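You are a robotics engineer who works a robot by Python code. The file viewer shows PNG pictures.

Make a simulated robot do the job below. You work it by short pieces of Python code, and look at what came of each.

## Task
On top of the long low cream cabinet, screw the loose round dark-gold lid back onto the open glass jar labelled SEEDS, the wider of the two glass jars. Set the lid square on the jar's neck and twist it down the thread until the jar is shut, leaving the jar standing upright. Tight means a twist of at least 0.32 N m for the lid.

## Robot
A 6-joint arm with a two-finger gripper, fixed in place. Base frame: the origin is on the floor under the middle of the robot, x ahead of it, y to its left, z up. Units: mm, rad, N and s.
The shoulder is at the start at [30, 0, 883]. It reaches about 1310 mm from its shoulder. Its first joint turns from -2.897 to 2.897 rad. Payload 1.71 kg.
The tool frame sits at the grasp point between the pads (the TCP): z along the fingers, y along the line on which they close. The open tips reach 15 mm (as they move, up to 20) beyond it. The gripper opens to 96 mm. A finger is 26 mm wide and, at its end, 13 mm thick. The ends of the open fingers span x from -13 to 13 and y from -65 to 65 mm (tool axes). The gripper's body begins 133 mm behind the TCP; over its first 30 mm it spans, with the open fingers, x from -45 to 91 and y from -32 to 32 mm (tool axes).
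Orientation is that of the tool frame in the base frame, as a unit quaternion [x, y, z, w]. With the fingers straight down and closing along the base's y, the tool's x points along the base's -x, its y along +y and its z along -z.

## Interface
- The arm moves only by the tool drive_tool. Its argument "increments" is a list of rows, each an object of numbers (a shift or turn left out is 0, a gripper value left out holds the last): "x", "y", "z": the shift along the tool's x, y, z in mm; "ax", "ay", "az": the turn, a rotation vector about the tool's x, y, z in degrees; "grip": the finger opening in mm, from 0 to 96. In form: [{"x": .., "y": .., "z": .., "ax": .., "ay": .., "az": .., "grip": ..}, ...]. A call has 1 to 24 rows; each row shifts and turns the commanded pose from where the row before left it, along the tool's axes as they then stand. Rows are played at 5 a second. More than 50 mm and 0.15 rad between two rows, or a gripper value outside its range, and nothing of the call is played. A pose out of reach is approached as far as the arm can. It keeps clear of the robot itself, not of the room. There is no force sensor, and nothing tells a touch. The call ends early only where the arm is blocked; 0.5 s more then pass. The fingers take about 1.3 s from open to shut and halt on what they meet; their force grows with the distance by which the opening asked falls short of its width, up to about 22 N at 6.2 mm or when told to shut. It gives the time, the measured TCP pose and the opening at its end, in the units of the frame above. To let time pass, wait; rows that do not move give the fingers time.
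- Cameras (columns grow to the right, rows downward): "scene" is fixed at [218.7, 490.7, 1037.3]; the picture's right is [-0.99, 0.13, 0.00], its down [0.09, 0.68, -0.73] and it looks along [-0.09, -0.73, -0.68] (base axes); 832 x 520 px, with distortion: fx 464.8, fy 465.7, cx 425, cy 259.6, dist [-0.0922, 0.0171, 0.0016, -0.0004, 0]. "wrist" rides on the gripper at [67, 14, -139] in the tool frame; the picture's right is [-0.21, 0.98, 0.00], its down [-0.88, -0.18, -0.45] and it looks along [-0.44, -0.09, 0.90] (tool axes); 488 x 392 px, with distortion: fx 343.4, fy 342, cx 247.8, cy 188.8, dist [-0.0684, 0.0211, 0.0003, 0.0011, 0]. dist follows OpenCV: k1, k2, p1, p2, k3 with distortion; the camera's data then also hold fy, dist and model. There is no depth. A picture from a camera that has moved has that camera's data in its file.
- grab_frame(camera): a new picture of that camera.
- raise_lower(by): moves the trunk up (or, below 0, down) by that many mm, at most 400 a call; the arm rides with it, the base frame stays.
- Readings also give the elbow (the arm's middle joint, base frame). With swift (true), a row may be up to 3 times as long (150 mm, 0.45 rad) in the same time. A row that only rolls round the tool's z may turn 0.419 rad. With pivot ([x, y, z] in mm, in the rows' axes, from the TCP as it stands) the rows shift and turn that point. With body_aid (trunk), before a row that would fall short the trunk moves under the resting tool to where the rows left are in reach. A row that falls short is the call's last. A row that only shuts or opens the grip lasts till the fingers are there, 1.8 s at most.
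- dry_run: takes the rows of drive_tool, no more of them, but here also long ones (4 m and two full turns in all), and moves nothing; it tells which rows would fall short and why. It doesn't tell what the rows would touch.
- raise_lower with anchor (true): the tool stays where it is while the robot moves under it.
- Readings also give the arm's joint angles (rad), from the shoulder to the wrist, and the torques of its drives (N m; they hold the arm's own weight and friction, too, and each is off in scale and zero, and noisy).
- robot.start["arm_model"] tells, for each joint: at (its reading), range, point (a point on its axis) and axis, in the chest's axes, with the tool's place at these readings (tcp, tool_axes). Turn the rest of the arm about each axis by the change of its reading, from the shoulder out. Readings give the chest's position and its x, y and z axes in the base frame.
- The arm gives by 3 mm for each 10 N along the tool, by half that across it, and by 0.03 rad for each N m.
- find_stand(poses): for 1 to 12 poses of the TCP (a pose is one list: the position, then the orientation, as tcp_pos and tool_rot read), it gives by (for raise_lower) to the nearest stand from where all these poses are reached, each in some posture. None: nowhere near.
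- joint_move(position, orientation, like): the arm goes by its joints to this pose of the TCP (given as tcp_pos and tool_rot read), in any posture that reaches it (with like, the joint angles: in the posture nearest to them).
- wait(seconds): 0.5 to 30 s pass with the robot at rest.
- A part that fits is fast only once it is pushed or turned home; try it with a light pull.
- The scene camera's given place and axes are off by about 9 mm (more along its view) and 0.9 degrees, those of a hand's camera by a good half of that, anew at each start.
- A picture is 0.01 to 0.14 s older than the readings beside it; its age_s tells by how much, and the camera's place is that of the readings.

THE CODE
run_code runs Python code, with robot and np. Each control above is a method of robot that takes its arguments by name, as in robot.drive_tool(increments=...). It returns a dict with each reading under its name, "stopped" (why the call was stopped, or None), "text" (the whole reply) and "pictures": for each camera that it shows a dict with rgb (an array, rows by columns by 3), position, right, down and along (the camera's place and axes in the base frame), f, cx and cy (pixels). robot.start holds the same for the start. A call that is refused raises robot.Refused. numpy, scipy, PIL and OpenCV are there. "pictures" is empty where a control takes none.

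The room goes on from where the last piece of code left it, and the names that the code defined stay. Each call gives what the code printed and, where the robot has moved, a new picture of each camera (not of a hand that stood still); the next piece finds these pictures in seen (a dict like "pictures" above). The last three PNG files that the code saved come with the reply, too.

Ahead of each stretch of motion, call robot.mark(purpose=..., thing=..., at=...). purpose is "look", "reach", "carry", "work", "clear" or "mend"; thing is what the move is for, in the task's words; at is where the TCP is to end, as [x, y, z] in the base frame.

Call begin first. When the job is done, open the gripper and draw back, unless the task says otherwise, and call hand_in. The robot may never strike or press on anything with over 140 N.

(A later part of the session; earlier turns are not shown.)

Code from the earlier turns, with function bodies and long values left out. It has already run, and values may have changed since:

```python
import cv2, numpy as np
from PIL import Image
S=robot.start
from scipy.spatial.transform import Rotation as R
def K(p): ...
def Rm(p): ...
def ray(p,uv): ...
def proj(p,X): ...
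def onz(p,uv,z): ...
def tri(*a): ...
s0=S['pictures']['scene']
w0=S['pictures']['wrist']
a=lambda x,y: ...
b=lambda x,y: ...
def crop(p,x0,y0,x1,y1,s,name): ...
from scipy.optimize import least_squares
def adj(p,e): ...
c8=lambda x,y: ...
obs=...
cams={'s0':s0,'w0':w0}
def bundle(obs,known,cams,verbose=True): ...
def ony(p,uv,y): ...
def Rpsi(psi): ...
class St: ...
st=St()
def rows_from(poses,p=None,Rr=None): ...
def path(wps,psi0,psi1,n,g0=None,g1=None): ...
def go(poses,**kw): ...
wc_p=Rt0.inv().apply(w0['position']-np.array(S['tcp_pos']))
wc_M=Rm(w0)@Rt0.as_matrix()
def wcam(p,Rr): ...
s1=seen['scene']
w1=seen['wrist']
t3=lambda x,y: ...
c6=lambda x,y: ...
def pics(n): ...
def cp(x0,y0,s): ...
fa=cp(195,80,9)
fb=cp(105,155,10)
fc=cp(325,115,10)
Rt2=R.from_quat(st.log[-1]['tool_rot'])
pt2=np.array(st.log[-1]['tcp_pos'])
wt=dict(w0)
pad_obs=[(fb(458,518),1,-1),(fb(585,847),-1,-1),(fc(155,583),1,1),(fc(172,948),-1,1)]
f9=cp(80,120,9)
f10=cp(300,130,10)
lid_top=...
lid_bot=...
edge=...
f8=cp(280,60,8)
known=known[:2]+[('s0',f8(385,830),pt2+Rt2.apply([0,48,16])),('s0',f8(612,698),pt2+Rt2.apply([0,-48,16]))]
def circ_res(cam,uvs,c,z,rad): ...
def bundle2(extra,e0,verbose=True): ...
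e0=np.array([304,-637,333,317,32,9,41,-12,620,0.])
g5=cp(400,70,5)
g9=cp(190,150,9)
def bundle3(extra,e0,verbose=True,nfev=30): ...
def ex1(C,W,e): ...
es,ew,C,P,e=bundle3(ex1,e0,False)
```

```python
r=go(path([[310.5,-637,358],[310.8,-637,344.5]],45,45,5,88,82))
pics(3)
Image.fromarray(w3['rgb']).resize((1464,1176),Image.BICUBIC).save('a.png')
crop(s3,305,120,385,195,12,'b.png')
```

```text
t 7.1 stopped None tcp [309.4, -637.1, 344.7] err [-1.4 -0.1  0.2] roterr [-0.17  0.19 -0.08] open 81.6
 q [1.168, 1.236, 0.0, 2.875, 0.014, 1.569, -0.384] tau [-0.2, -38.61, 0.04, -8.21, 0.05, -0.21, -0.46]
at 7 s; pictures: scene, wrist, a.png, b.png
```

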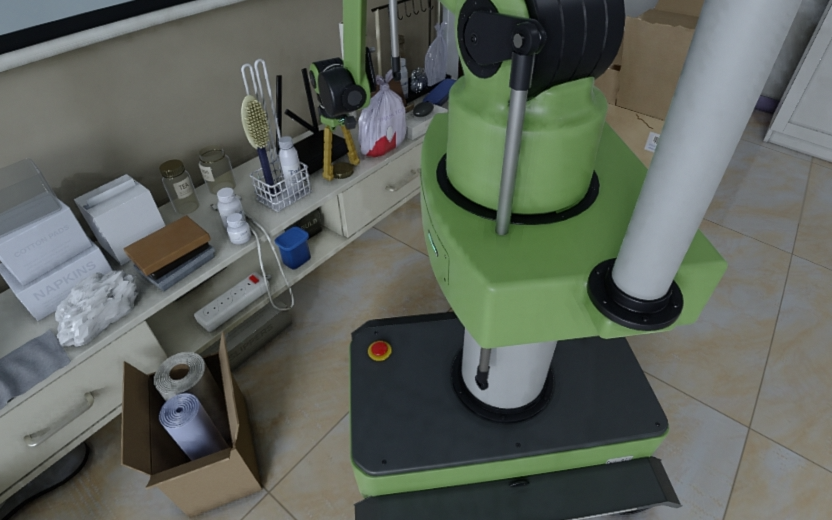

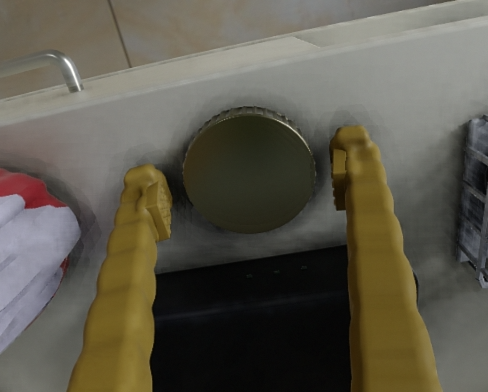

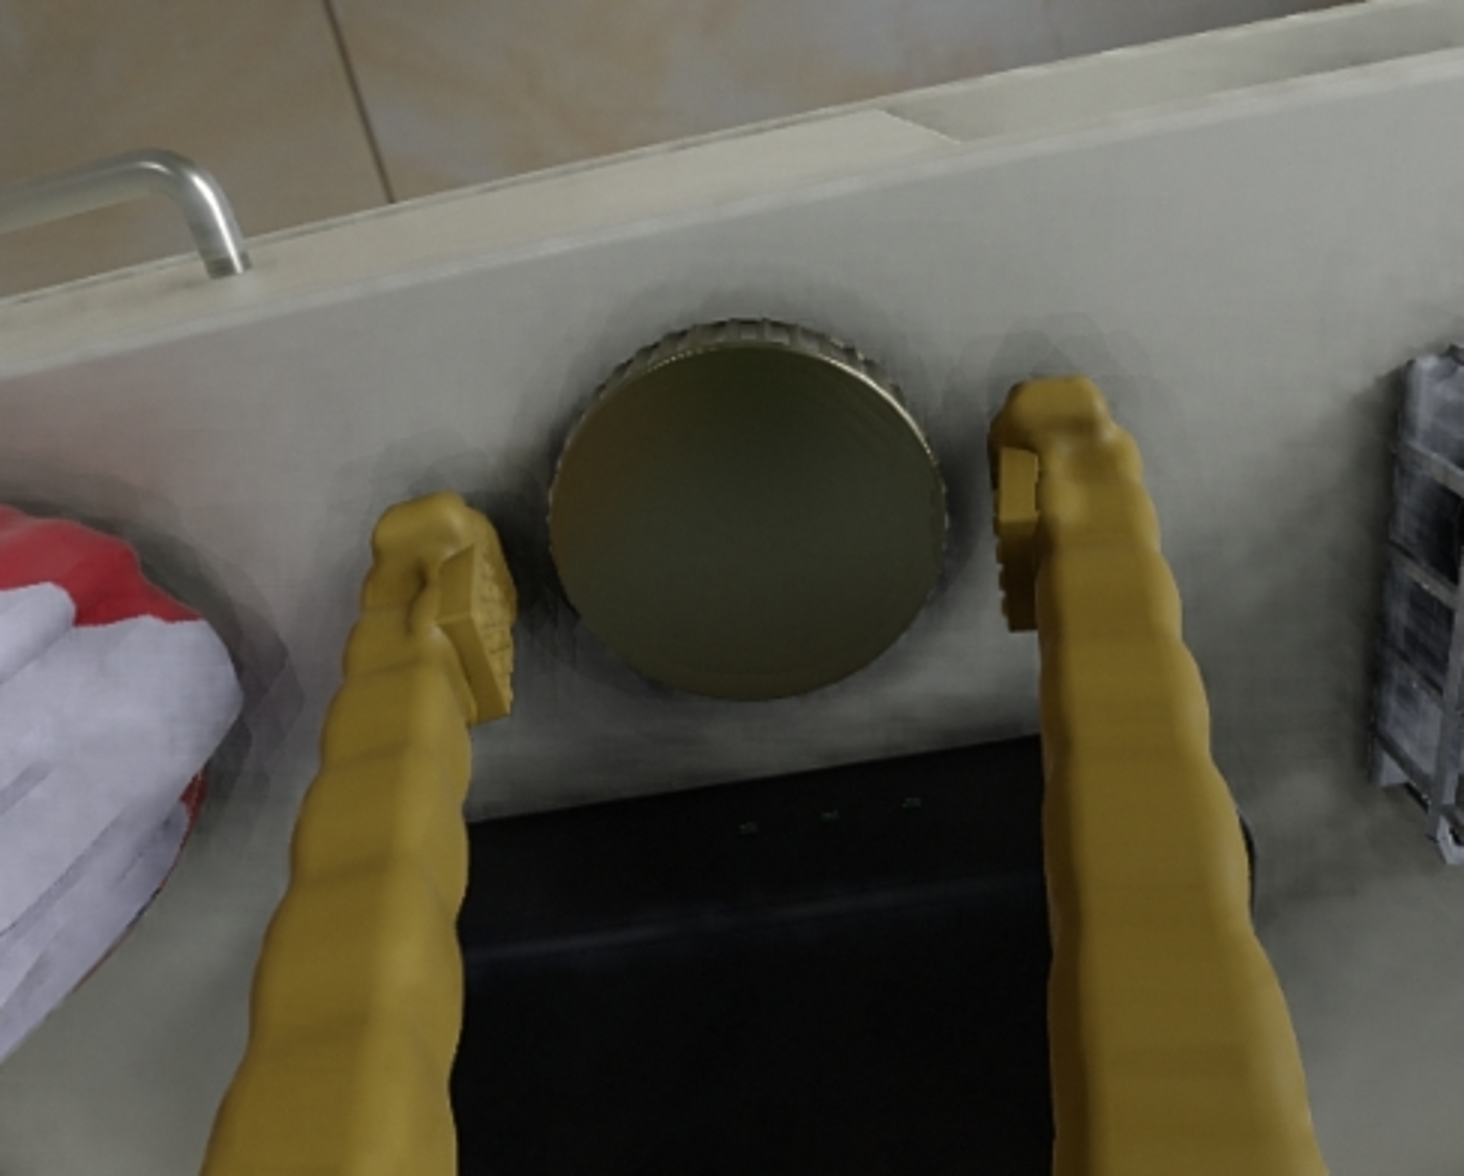

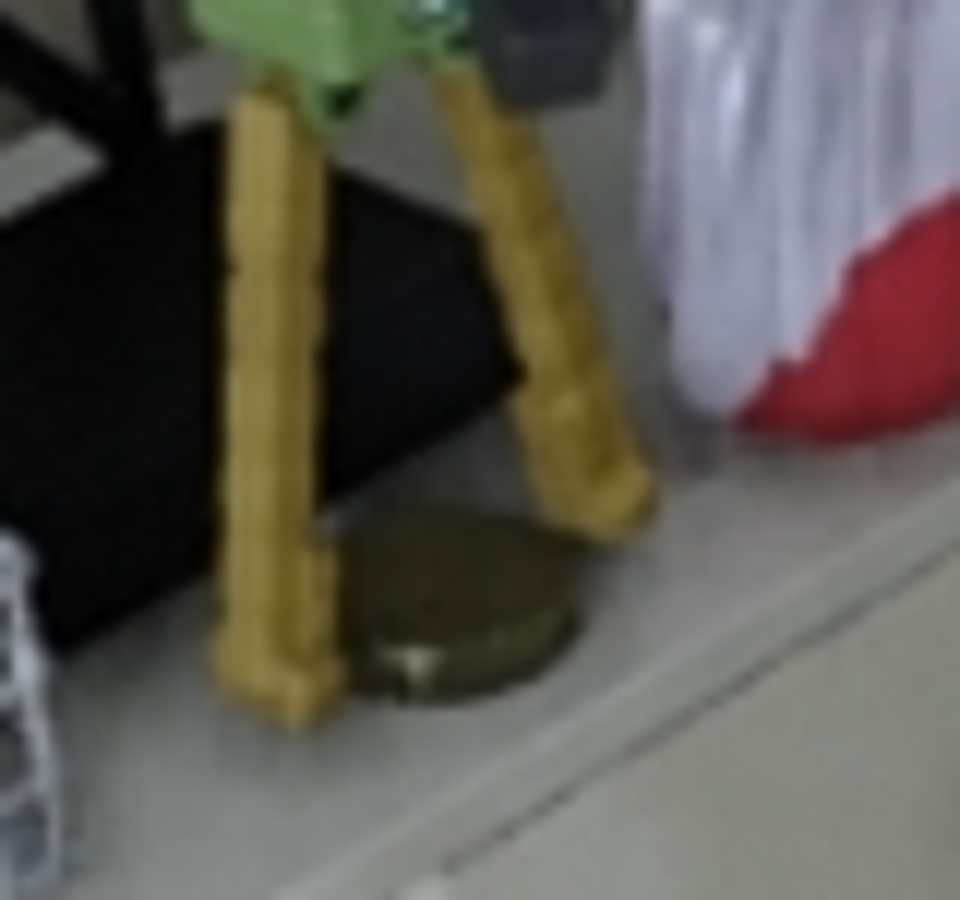

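```python
from scipy.ndimage import map_coordinates
def edge_pts(p,c0,angs,r0,r1,sign=1,ch=None):
    g=p['rgb'].astype(float).mean(2) if ch is None else ch; out=[]
    for t in np.radians(angs):
        rs=np.arange(r0,r1,0.1); u=c0[0]+rs*np.cos(t); v=c0[1]+rs*np.sin(t)
        pr=np.mean([map_coordinates(g,[v+k*np.cos(t),u-k*np.sin(t)],order=3) for k in (-1.5,-.5,.5,1.5)],0)
        d=sign*np.gradient(pr); i=d.argmax(); out.append((u[i],v[i]))
    return out
def show(p,x0,y0,x1,y1,s,name,pts=(),curves=(),gain=1):
    im=np.array(Image.fromarray(np.clip(p['rgb'][y0:y1,x0:x1].astype(float)*gain,0,255).astype(np.uint8)).resize(((x1-x0)*s,(y1-y0)*s),Image.BICUBIC)).copy()
    T=lambda q:(int(round((q[0]-x0+.5)*s-.5)),int(round((q[1]-y0+.5)*s-.5)))
    for q in pts: cv2.circle(im,T(q),2,(255,0,0),-1)
    for k,cv in enumerate(curves):
        for q in cv: cv2.circle(im,T(q),1,[(0,255,0),(0,200,255),(255,0,255),(255,255,0)][k%4],-1)
    Image.fromarray(im).save(name)
def ring(c,z,rad,n=90):
    t=np.linspace(0,2*np.pi,n,endpoint=False); return np.c_[c[0]+rad*np.cos(t),c[1]+rad*np.sin(t),np.full(n,z)]
blue=lambda p:p['rgb'][...,2].astype(float)
lid_top['w3']=edge_pts(w3,(249,172),np.r_[np.arange(10,125,12),165,175],55,72,ch=blue(w3))+[t3(*p) for p in [(880,385),(920,440),(690,352),(590,415)]]
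lid_top['w2']=edge_pts(w2,(257,145),np.r_[np.arange(10,125,12),165,175],42,57,ch=blue(w2))+[fa(*p) for p in [(965,368),(840,238),(430,182),(300,238)]]
lid_bot['w3']=[t3(*p) for p in [(750,320),(680,331),(820,333)]]
edge['w3']=[t3(*p) for p in [(20,378),(500,258),(1000,145),(1400,72)]]
obs['handle'].append(('w3',t3(228,272))); obs['drawer'].append(('w3',t3(878,110)))
obs['led1']=[('w2',t3(771,688)),('w3',t3(749,828))];obs['led3']=[('w2',t3(901,665)),('w3',t3(911,803))]
Rt3=R.from_quat(st.log[-1]['tool_rot']); pt3=np.array(st.log[-1]['tcp_pos'])
es,ew,C,P,e=bundle3(ex1,e0,True)
print('lid in tool',Rt3.inv().apply(np.r_[e[:2],e[2]]-pt3))
show(w3,100,90,400,260,5,'a.png',lid_top['w3'],[proj(C['w3'],ring(e[:2],e[2],e[4])),proj(C['w3'],ring(e[:2],e[3],e[4]))])
```

```text
cost 98.4 es [ 1.2 -0.3 16.5] [0.42 0.24 0.39] ew [-0.6 -0.  -4.4] [ 0.61 -0.13  0.5 ] sd [0.5 1.6 2.3] [0.18 0.18 0.16]
e [ 310.5 -636.5  337.1  323.4   32.3    8.5   38.9  -20.8  618.1   -5.9] 
sd [1.2 1.8 2.4 2.4 0.3 0.3 1.  3.  2.2 3.5]
[0.1 0.2]
[0.  0.2]
[-0.7 -0.1]
[ 0.8 -0.2]
[-0.2  0.2 -0.4 -0.1 -0.4 -0.5 -0.5 -0.8  2.1 -0.2 -0.4 -0.5  0.5  0.7
 -0.8 -0.1]
[-0.9  0.2  0.2  0.4  0.8  0.5 -0.1  0.3  0.6]
[-0.   0.2  0.1 -0.9 -0.2 -0.3]
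[-0.5  0.   0.1 -0.3 -0.9 -1.2 -1.9 -1.5 -2.6  9.8 -0.   0.6  3.2 -0.6
 -1.1 -2.1]
[ 0.3 -0.7  0.2 -0.7]
[ 0.   0.4  0.7  0.  -0.4]
[-0.5 -1.  -1.1]
[ 0.  -0.2  0.8]
[-0.6 -0.5 -0.6 -0.3]
[-0.1  0.1  0.5]
[-0.3  0.1  0.4  0.8]
[ 0.4  0.1 -0.2  0.2]
lid in tool [-0.43611298  1.16830782  7.55704666]
at 7 s; pictures: a.png
```

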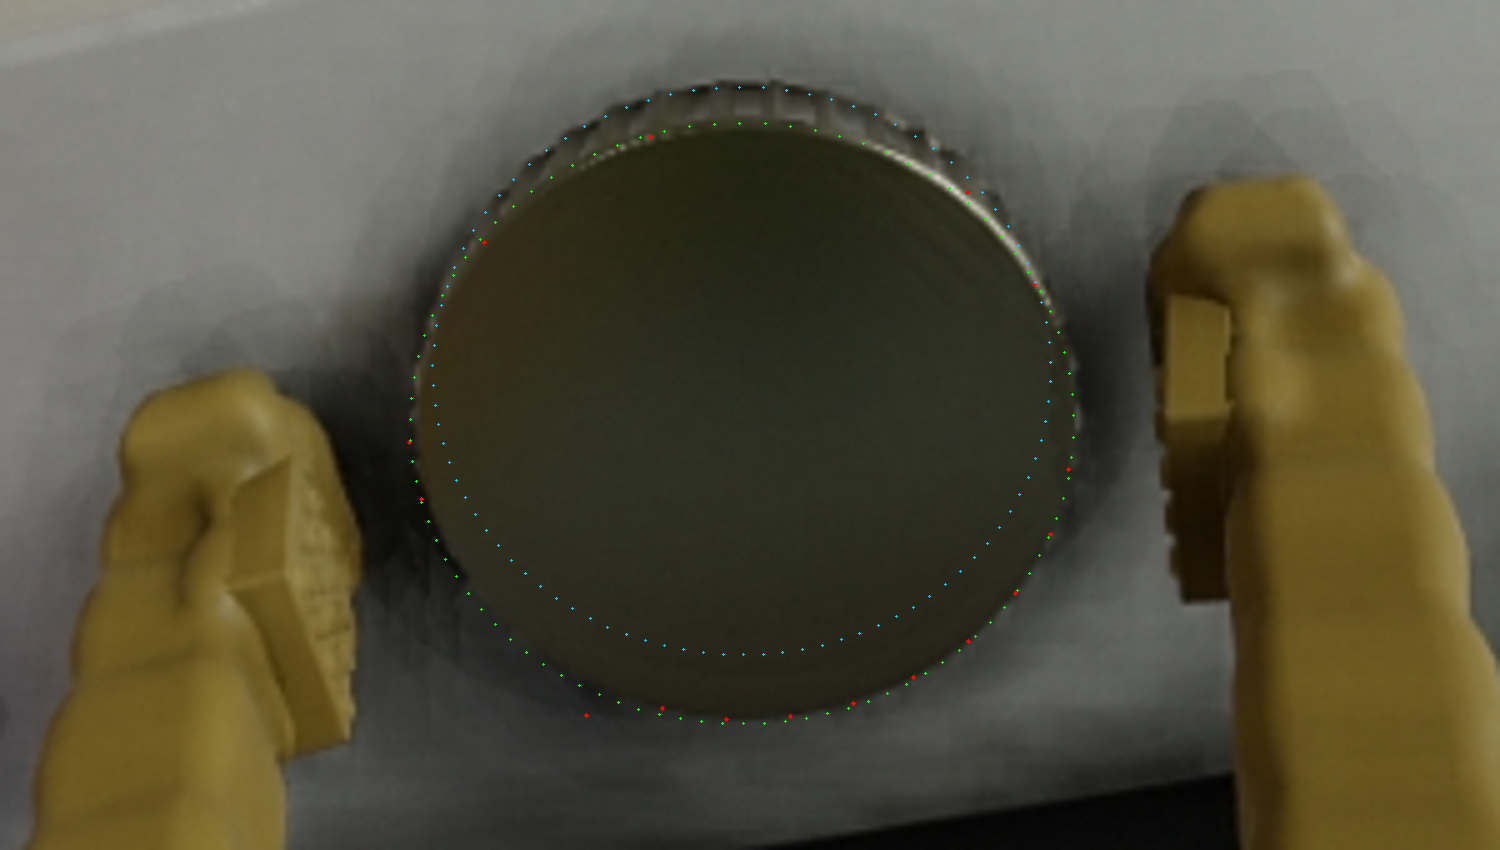

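```python
del lid_top['w3'][9]; del lid_top['w2'][8]
r=go([(np.array([311.0,-636.7,341.5]),Rpsi(45),76),(np.array([311.0,-636.7,341.5]),Rpsi(45),0)])
pics(4); del cams['w4']
Image.fromarray(w4['rgb']).resize((1464,1176),Image.BICUBIC).save('a.png')
crop(s4,305,120,385,195,12,'b.png')
```

```text
t 8.3 stopped None tcp [310.6, -636.5, 344.5] err [-0.4  0.2  3. ] roterr [ 0.    0.   -0.08] open 64.9
 q [1.169, 1.239, 0.0, 2.878, 0.014, 1.566, -0.382] tau [-1.99, -35.82, 0.09, -7.96, 0.55, -0.2, -0.36]
at 8 s; pictures: scene, wrist, a.png, b.png
```

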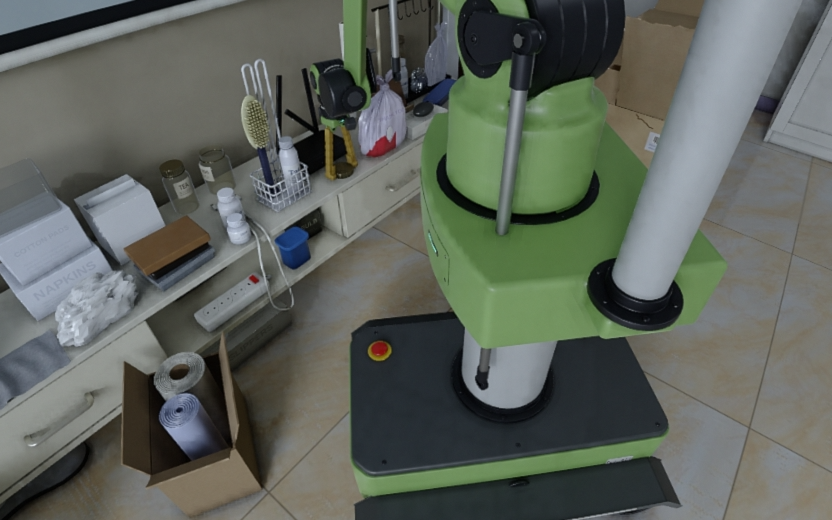

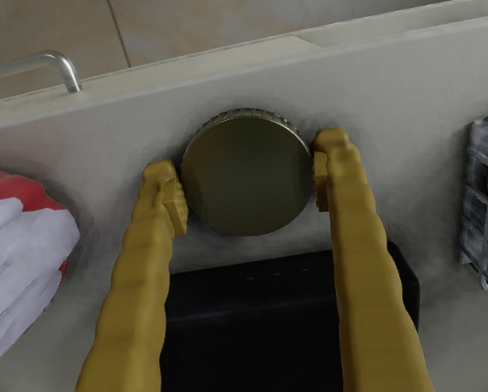

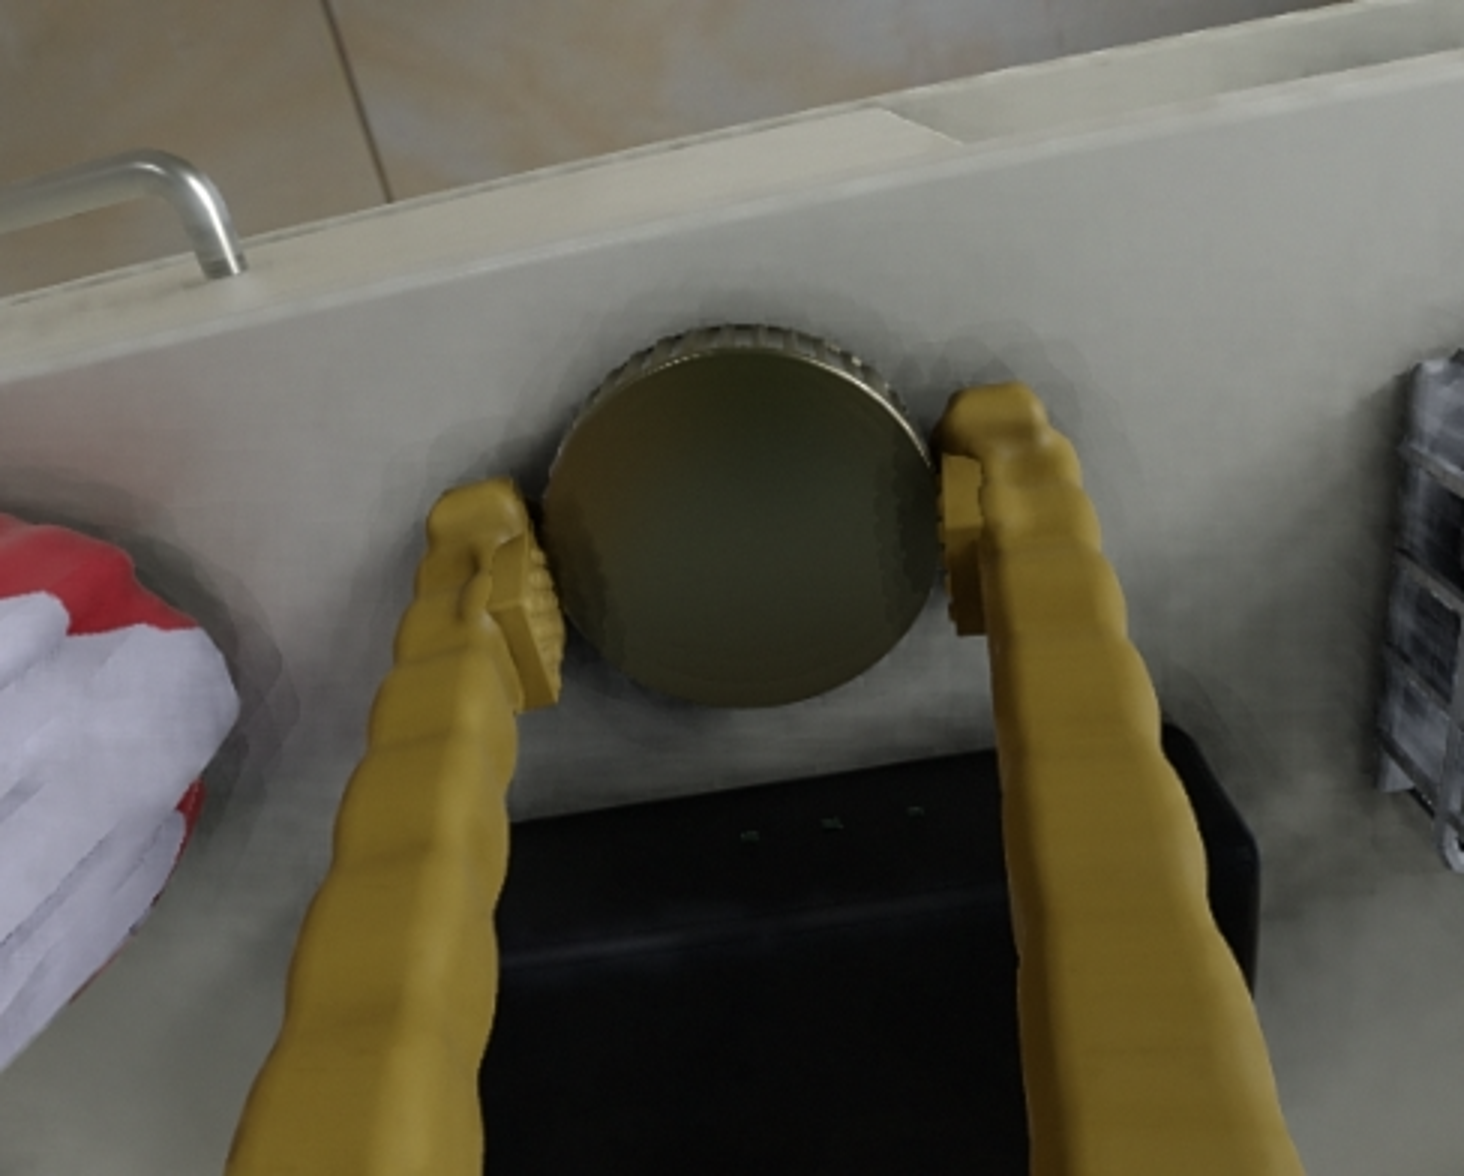

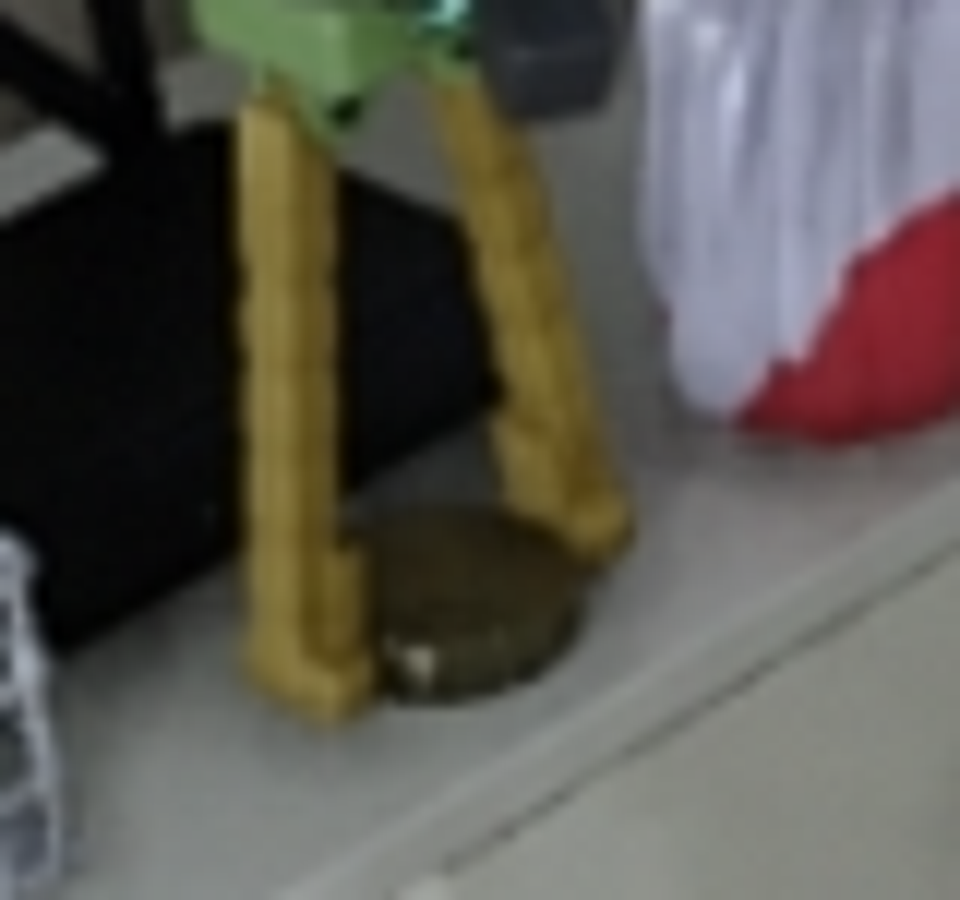

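```python
es,ew,C,P,e=bundle3(ex1,e0,False)
def plane_hit(pw,u1,u2,ps,us):
    o,d1=ray(pw,u1);_,d2=ray(pw,u2);n=np.cross(d1,d2);os,ds=ray(ps,us); return os+ds*((o-os)@n)/(ds@n)
wires=[((768,745),(772,1170),[(252,297),(288,440)]),((712,765),(692,1170),[(312,290),(340,440)]),((680,785),(648,1170),[(333,272),(372,470)]),((630,770),(565,1170),[(386,262),(480,700)])]
for u1,u2,us in wires: print([plane_hit(C['w1'],t3(*u1),t3(*u2),C['s0'],c6(*u)).round() for u in us])
def onn(p,uv,n0):
    o,d=ray(p,uv); N=np.array([1,-1,0])/2**.5; return (o+d*(n0-o@N)/(d@N)).round()
for n0 in (900,930,960,1000): print(n0,[onn(C['s0'],uv,n0) for uv in [(2,70),(95,42),(188,15)]])
print('back',[[round((X[0]-X[1])/2**.5) for X in [onz(C[c],uv,325) for uv in us]] for c,us in [('s0',[a(*p) for p in [(120,748),(420,592),(860,372)]]),('w1',[t3(*p) for p in [(100,893),(650,908),(1030,912)]]),('w2',[t3(*p) for p in [(900,1146),(1400,1083)]])]])
crop(s0,0,0,260,130,5,'a.png')
crop(s0,330,0,470,150,8,'b.png')
crop(s3,280,0,400,150,8,'c.png')
```

```text
cost 39.7 es [ 1.4 -0.3 16.3] [0.43 0.26 0.37] ew [-0.3  0.3 -3.9] [ 0.67 -0.    0.5 ] sd [0.5 1.6 2.3] [0.18 0.18 0.17]
e [ 311.  -637.5  336.2  322.7   32.3    8.4   38.6  -21.7  619.    -5.5] 
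sd [1.2 1.8 2.4 2.4 0.3 0.3 1.  3.  2.2 3.4]
[array([ 494., -574.,  648.]), array([ 494., -573.,  593.])]
[array([ 474., -584.,  645.]), array([ 478., -588.,  585.])]
[array([ 467., -593.,  648.]), array([ 471., -599.,  567.])]
[array([ 450., -607.,  645.]), array([ 451., -609.,  459.])]
900 [array([ 875., -398.,  749.]), array([ 754., -519.,  747.]), array([ 607., -666.,  746.])]
930 [array([ 893., -422.,  741.]), array([ 769., -546.,  739.]), array([ 618., -697.,  738.])]
960 [array([ 911., -447.,  733.]), array([ 784., -574.,  731.]), array([ 629., -729.,  730.])]
1000 [array([ 935., -479.,  723.]), array([ 804., -611.,  721.]), array([ 643., -771.,  720.])]
back [[933, 930, 924], [933, 932, 932], [930, 933]]
at 8 s; pictures: a.png, b.png, c.png
```

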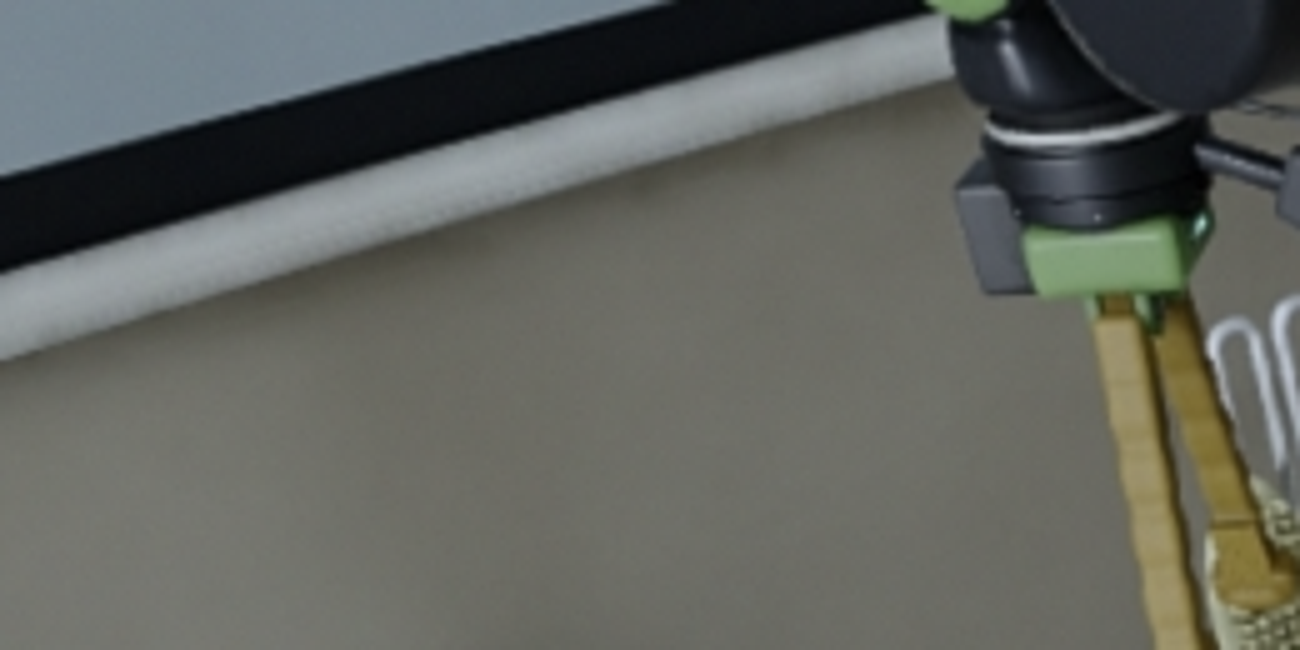

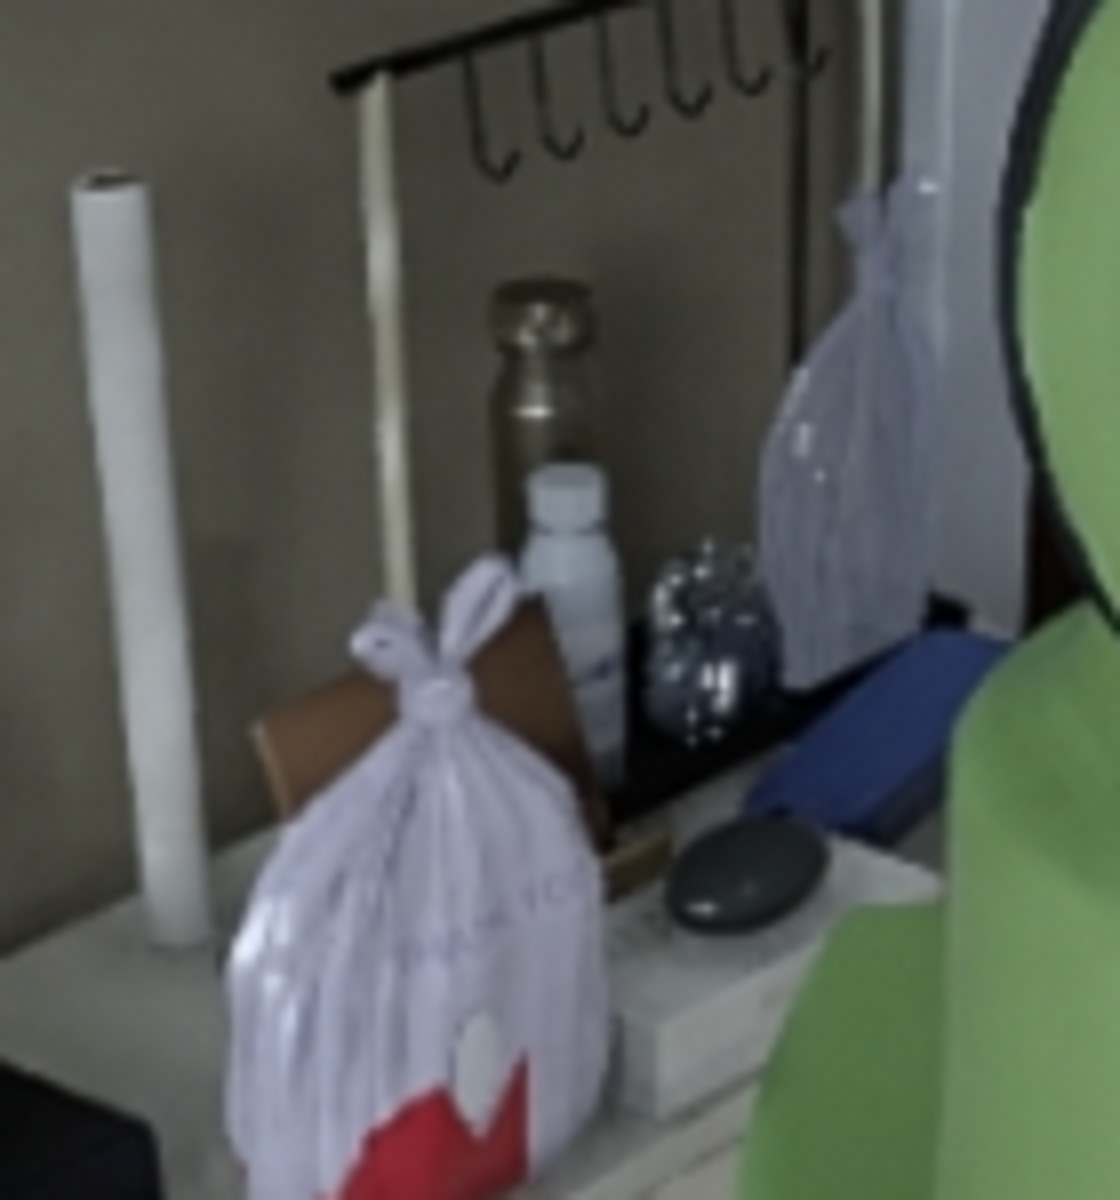

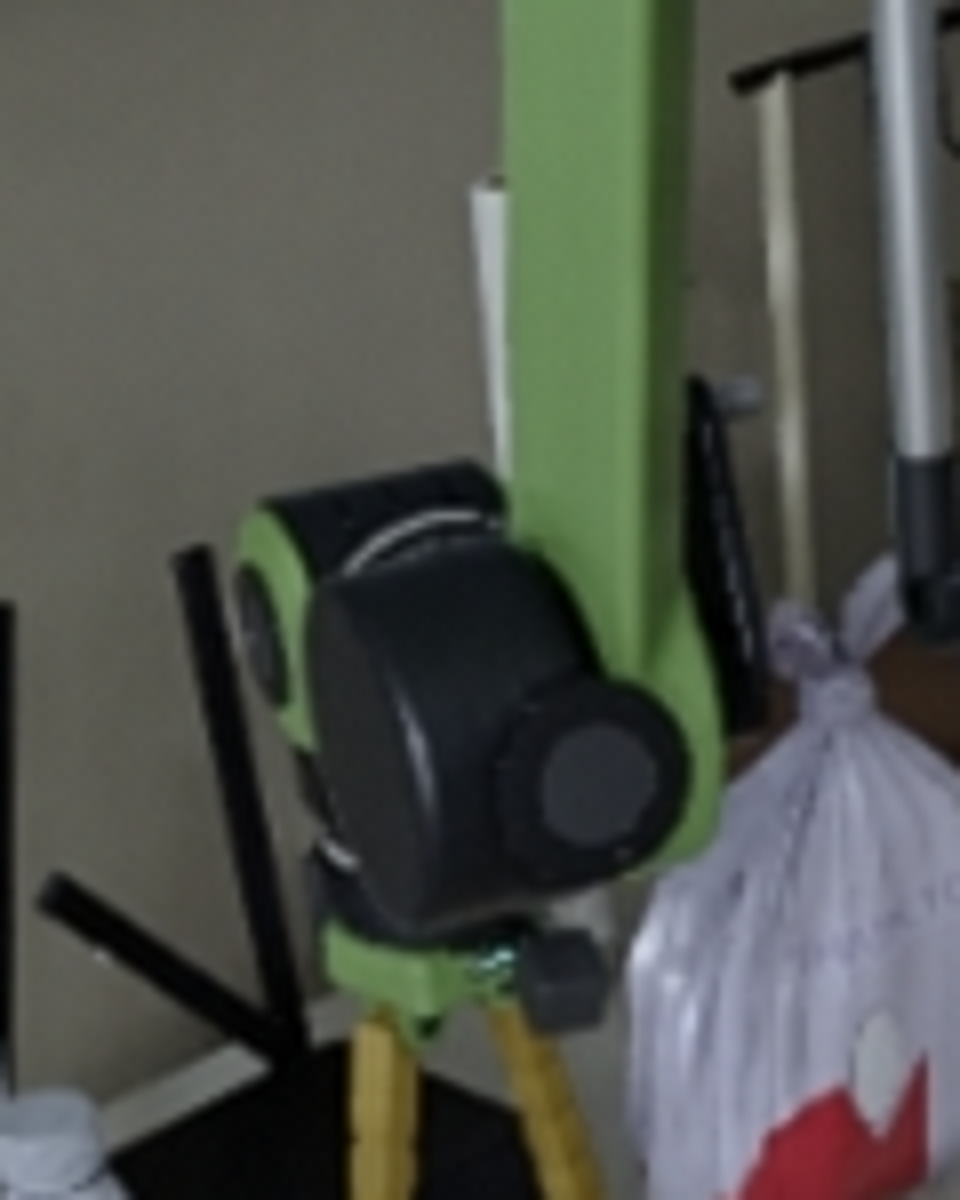

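```python
def enh(im,s1=1.5,s2=14,g=22):
    G=im.astype(np.float32).mean(2); d=(cv2.GaussianBlur(G,(0,0),s1)/cv2.GaussianBlur(G,(0,0),s2)-1)*100
    return np.clip(128+g*d,0,255).astype(np.uint8)
sm=np.mean([robot.grab_frame(camera='scene')['pictures']['scene']['rgb'].astype(float) for i in range(6)],0)
Image.fromarray(enh(sm[0:260,0:440],1.0,10,45)).resize((1320,780),Image.BICUBIC).save('a.png')
Image.fromarray(np.vstack([enh(w0['rgb'][220:],1.3,10,45),enh(w1['rgb'][260:],1.3,10,45)])).resize((1464,912),Image.BICUBIC).save('b.png')
crop(s1,250,0,370,70,10,'c.png')
for r in [S]+st.log: print(r['tcp_pos'],r['elbow'],r['chest position'])
```

```text
[444.2, -307.0, 638.8] [215.4, -137.7, 1322.8] [14.4, -1.0, 883.5]
[346.6, -440.2, 619.2] [183.6, -216.8, 1306.6] [14.3, -1.0, 883.5]
[304.0, -636.8, 395.9] [203.4, -419.4, 1093.3] [14.4, -1.0, 883.5]
[309.4, -637.1, 344.7] [215.2, -433.9, 1045.4] [14.4, -1.2, 883.5]
[310.6, -636.5, 344.5] [213.2, -436.0, 1042.5] [14.3, -1.0, 883.5]
at 8 s; pictures: a.png, b.png, c.png
```

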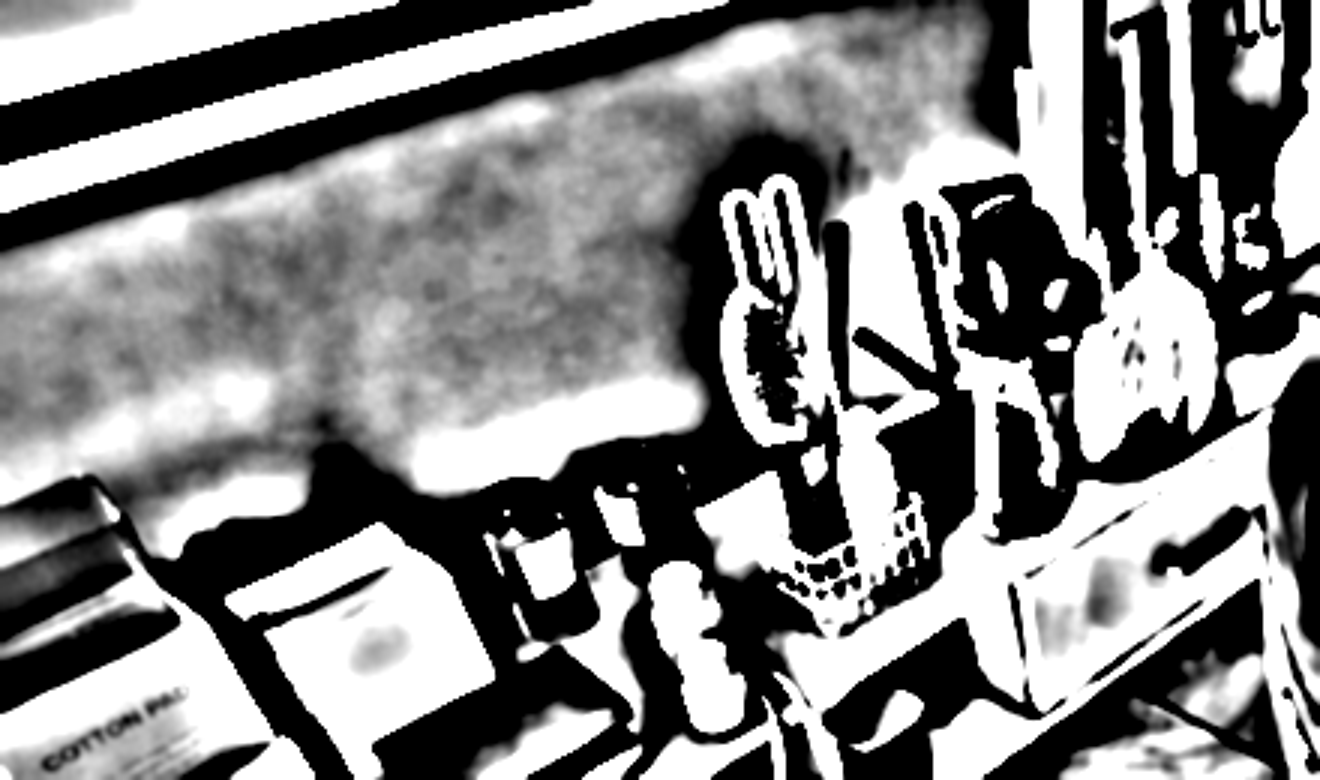

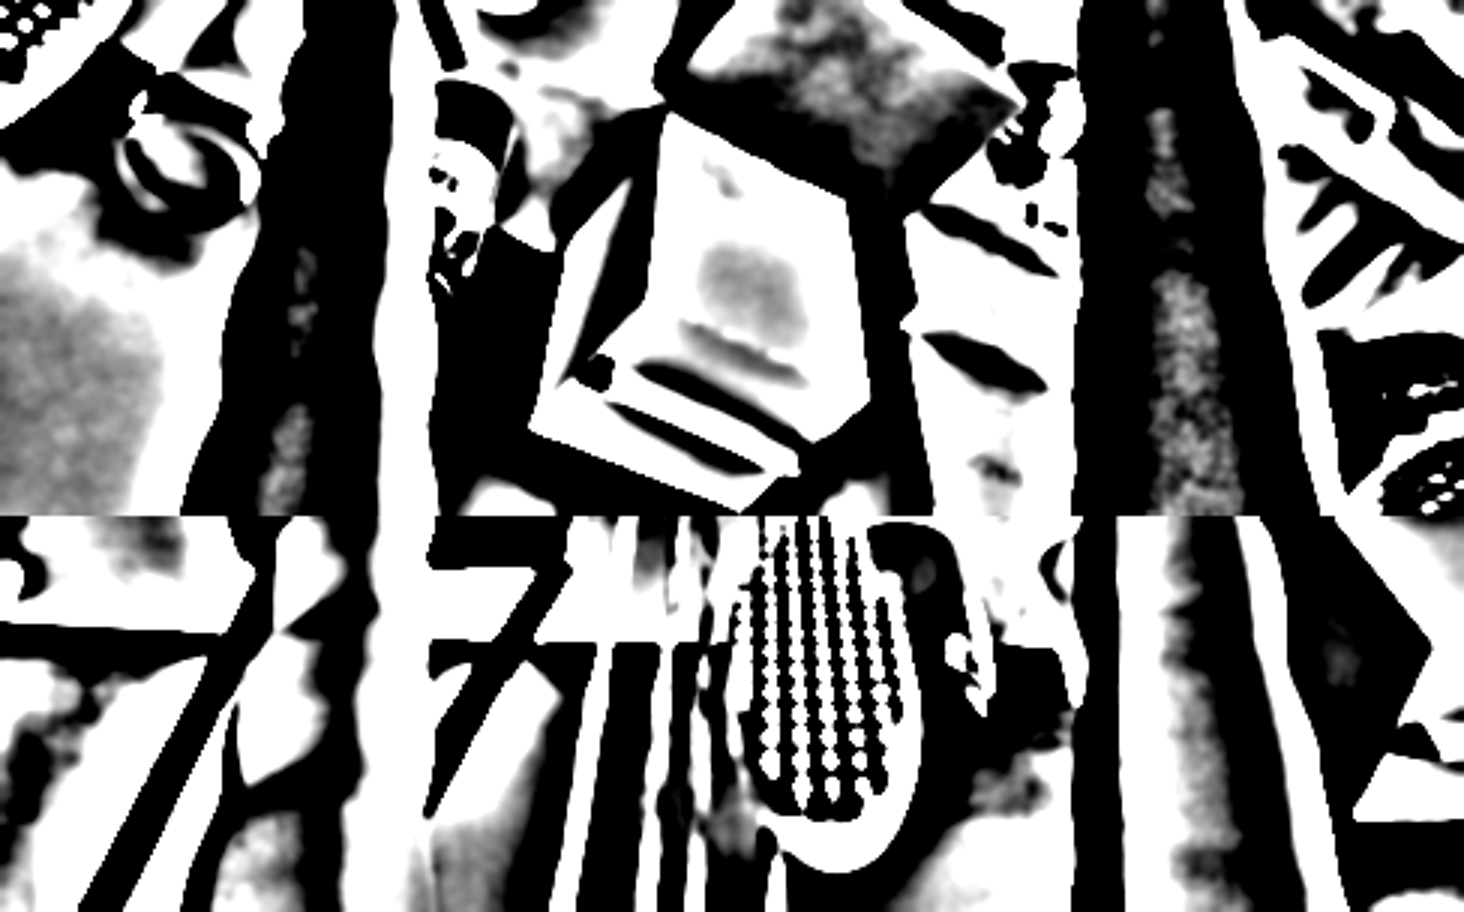

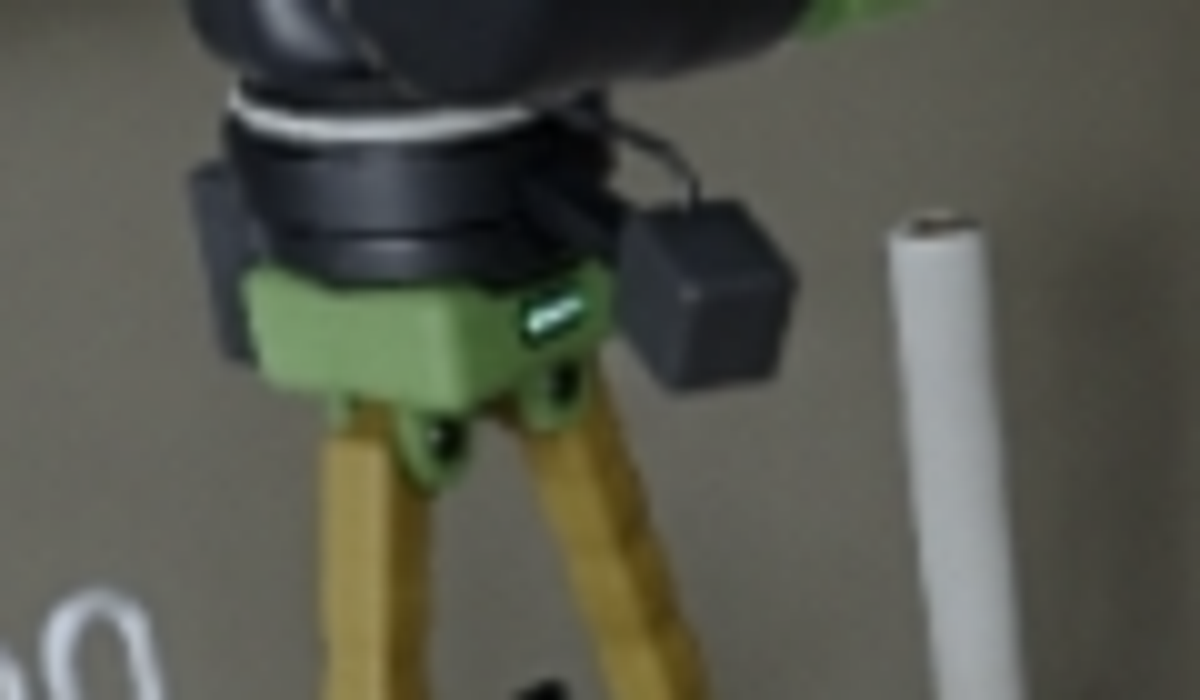

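```python
def armframe(tcp,j1):
    u=np.array([np.cos(j1),-np.sin(j1),0]); t=np.array([np.sin(j1),np.cos(j1),0]); return np.array(tcp)+[0,0,252],u,t
W,u,t=armframe([310.6,-636.5,344.5],1.169)
h=cp(280,0,8); Cs=C['s0']
def hit(uv,ax,val,W=W,u=u,t=t):
    o,d=ray(Cs,uv); A={'u':u,'t':t}[ax]; X=o+d*(val-(o-W)@A)/(d@A); return np.array([(X-W)@u,(X-W)@t,(X-W)[2]]).round()
print('rear disc',hit(h(600,778),'t',0),[hit(h(600,778),'u',v) for v in (-160,-180,-200)])
print('side disc',hit(h(262,630),'u',0))
print('black face',[hit(h(*p),'u',-100) for p in [(375,750),(335,590),(425,925)]])
print('green',[hit(h(*p),'u',-100) for p in [(724,770),(690,865),(650,880)]])
print('lever',[hit(h(*p),'u',-100) for p in [(765,720),(735,735)]],[hit(h(*p),'t',-60) for p in [(700,385),(750,730),(930,600)]])
print('forearm',[hit(h(*p),'u',-110) for p in [(505,300),(635,300),(692,300)]])
s4m=dict(s4); s4m['rgb']=sm.astype(np.uint8)
def lat(cu,ct,cz,rad): 
    th=np.linspace(0,2*np.pi,60); return proj(Cs,W+np.outer(cu+rad*np.cos(th),u)+ct*t+np.outer(cz+rad*np.sin(th),[0,0,1]))
show(s4m,290,0,420,140,9,'a.png',[],[lat(0,40,0,38),lat(-100,55,0,55),lat(-100,-45,0,48),lat(-100,-60,0,30)],gain=1.8)
```

```text
rear disc [-156.    0.    5.] [array([-160.,    2.,    7.]), array([-180.,    9.,   16.]), array([-200.,   17.,   25.])]
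side disc [-0. 41.  1.]
black face [array([-100.,   44.,    2.]), array([-100.,   49.,   48.]), array([-100.,   36.,  -53.])]
green [array([-100.,  -60.,  -28.]), array([-100.,  -47.,  -54.]), array([-100.,  -34.,  -56.])]
lever [array([-100.,  -74.,  -16.]), array([-100.,  -64.,  -18.])] [array([-104.,  -60.,   84.]), array([-121.,  -60.,   -8.]), array([-240.,  -60.,   70.])]
forearm [array([-110.,   -4.,  118.]), array([-110.,  -41.,  112.]), array([-110.,  -57.,  109.])]
at 8 s; pictures: a.png
```

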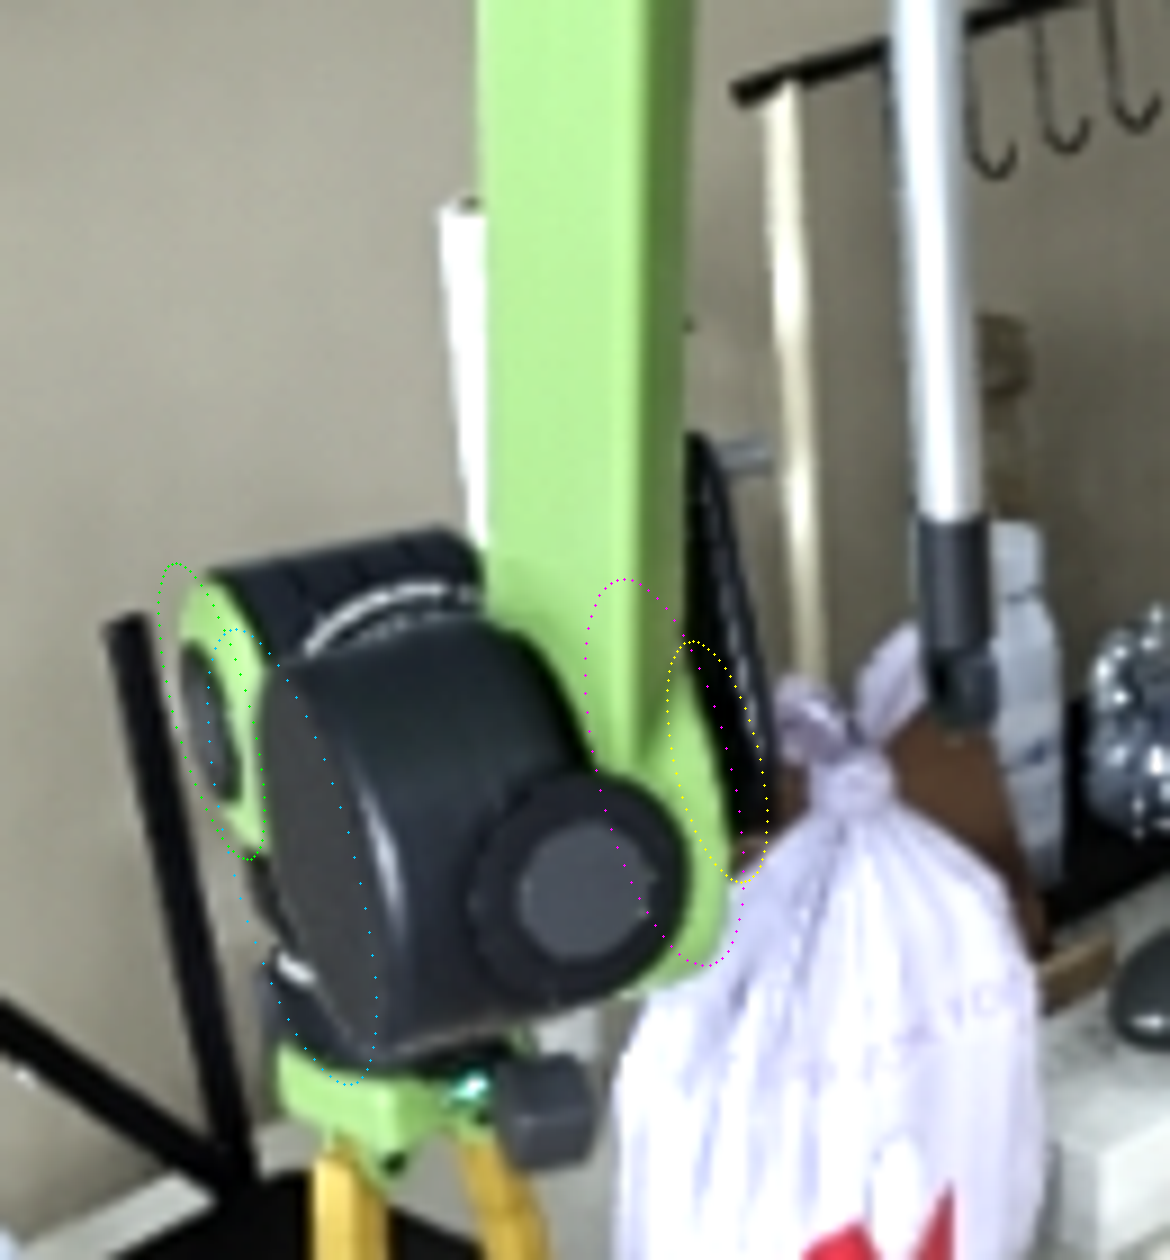

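```python
def nt(n,t,z): return np.array([(n+t)/2**.5,(t-n)/2**.5,z])
def tont(X): return np.array([(X[0]-X[1])/2**.5,(X[0]+X[1])/2**.5,X[2]]).round(1)
J=P['ring']; print(J,tont(J))
print('tea',tont(tri((C['s0'],(150+21.5,130+35.0)),(C['w0'],(20+790/7,190+890/7)))[0]))
for (n,t_,z),psi in [((770,48,505),45),((760,50,500),45),((750,55,495),45),((760,50,490),50)]:
    c=adj(wcam(nt(n,t_,z),Rpsi(psi)),ew); q=proj(c,ring(J[:2],424,30)); q2=proj(c,ring(J[:2],437,30))
    print((n,t_,z),psi,q.min(0).round(),q.max(0).round(),q2.min(0).round(),q2.max(0).round())
```

```text
[ 630.77797215 -602.89950384  422.11989758] [872.3  19.7 422.1]
tea [859.5 128.8 455.5]
(770, 48, 505) 45 [201. 226.] [274. 284.] [199. 236.] [275. 295.]
(760, 50, 500) 45 [201. 240.] [274. 297.] [199. 251.] [275. 309.]
(750, 55, 495) 45 [197. 255.] [271. 310.] [195. 266.] [271. 322.]
(760, 50, 490) 50 [212. 249.] [288. 306.] [211. 260.] [289. 318.]
at 8 s; pictures: none, as the robot has not moved
```

```python
robot.mark(purpose='carry',thing='the lid, to the neck of the SEEDS jar',at=[631,-603,452])
r=go(path([[311,-636,385]],45,45,3))
if r['opening']>58:
    ps=path([nt(650,-200,455),nt(622,-110,508),nt(622,-15,518),nt(672,55,510),nt(756,55,495)],45,47,16)
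    print(np.array([tont(p[0]) for p in ps]))
    d=robot.dry_run(increments=rows_from(ps))['text']; print(d)
    if 'every row' in d: r=go(ps)
pics(5)
Image.fromarray(w5['rgb']).resize((1464,1176),Image.BICUBIC).save('a.png')
crop(s5,140,0,330,230,5,'b.png')
```

```text
t 9.4 stopped None tcp [311.2, -636.5, 386.1] err [ 0.2 -0.5  1.1] roterr [ 0.    0.   -0.08] open 64.9
 q [1.168, 1.157, 0.0, 2.847, 0.014, 1.566, -0.382] tau [-0.22, -37.89, 0.12, -8.71, 0.21, -0.12, -0.47]
[[ 667.2 -226.9  394.8]
 [ 661.2 -219.2  418.1]
 [ 653.1 -206.1  445.9]
 [ 644.4 -187.1  469.2]
 [ 635.4 -162.   487.3]
 [ 627.2 -132.9  500.8]
 [ 620.5 -101.9  510. ]
 [ 616.6  -70.3  515.5]
 [ 617.4  -38.4  517.9]
 [ 624.8   -6.2  517.7]
 [ 639.6   24.4  515.6]
 [ 661.1   48.3  511.9]
 [ 688.2   60.2  507.1]
 [ 719.5   60.9  501.5]
 [ 745.2   57.   496.9]
 [ 756.    55.   495. ]]
every row is in reach
t 12.9 stopped None tcp [571.9, -495.9, 496.0] err [-1.6 -0.2  1. ] roterr [-0.14 -0.32  0.13] open 64.9
 q [0.75, 0.97, 0.0, 2.662, 0.012, 1.555, 0.072] tau [-1.19, -37.63, 0.03, -11.28, -0.04, -0.2, -0.42]
at 13 s; pictures: scene, wrist, a.png, b.png
```

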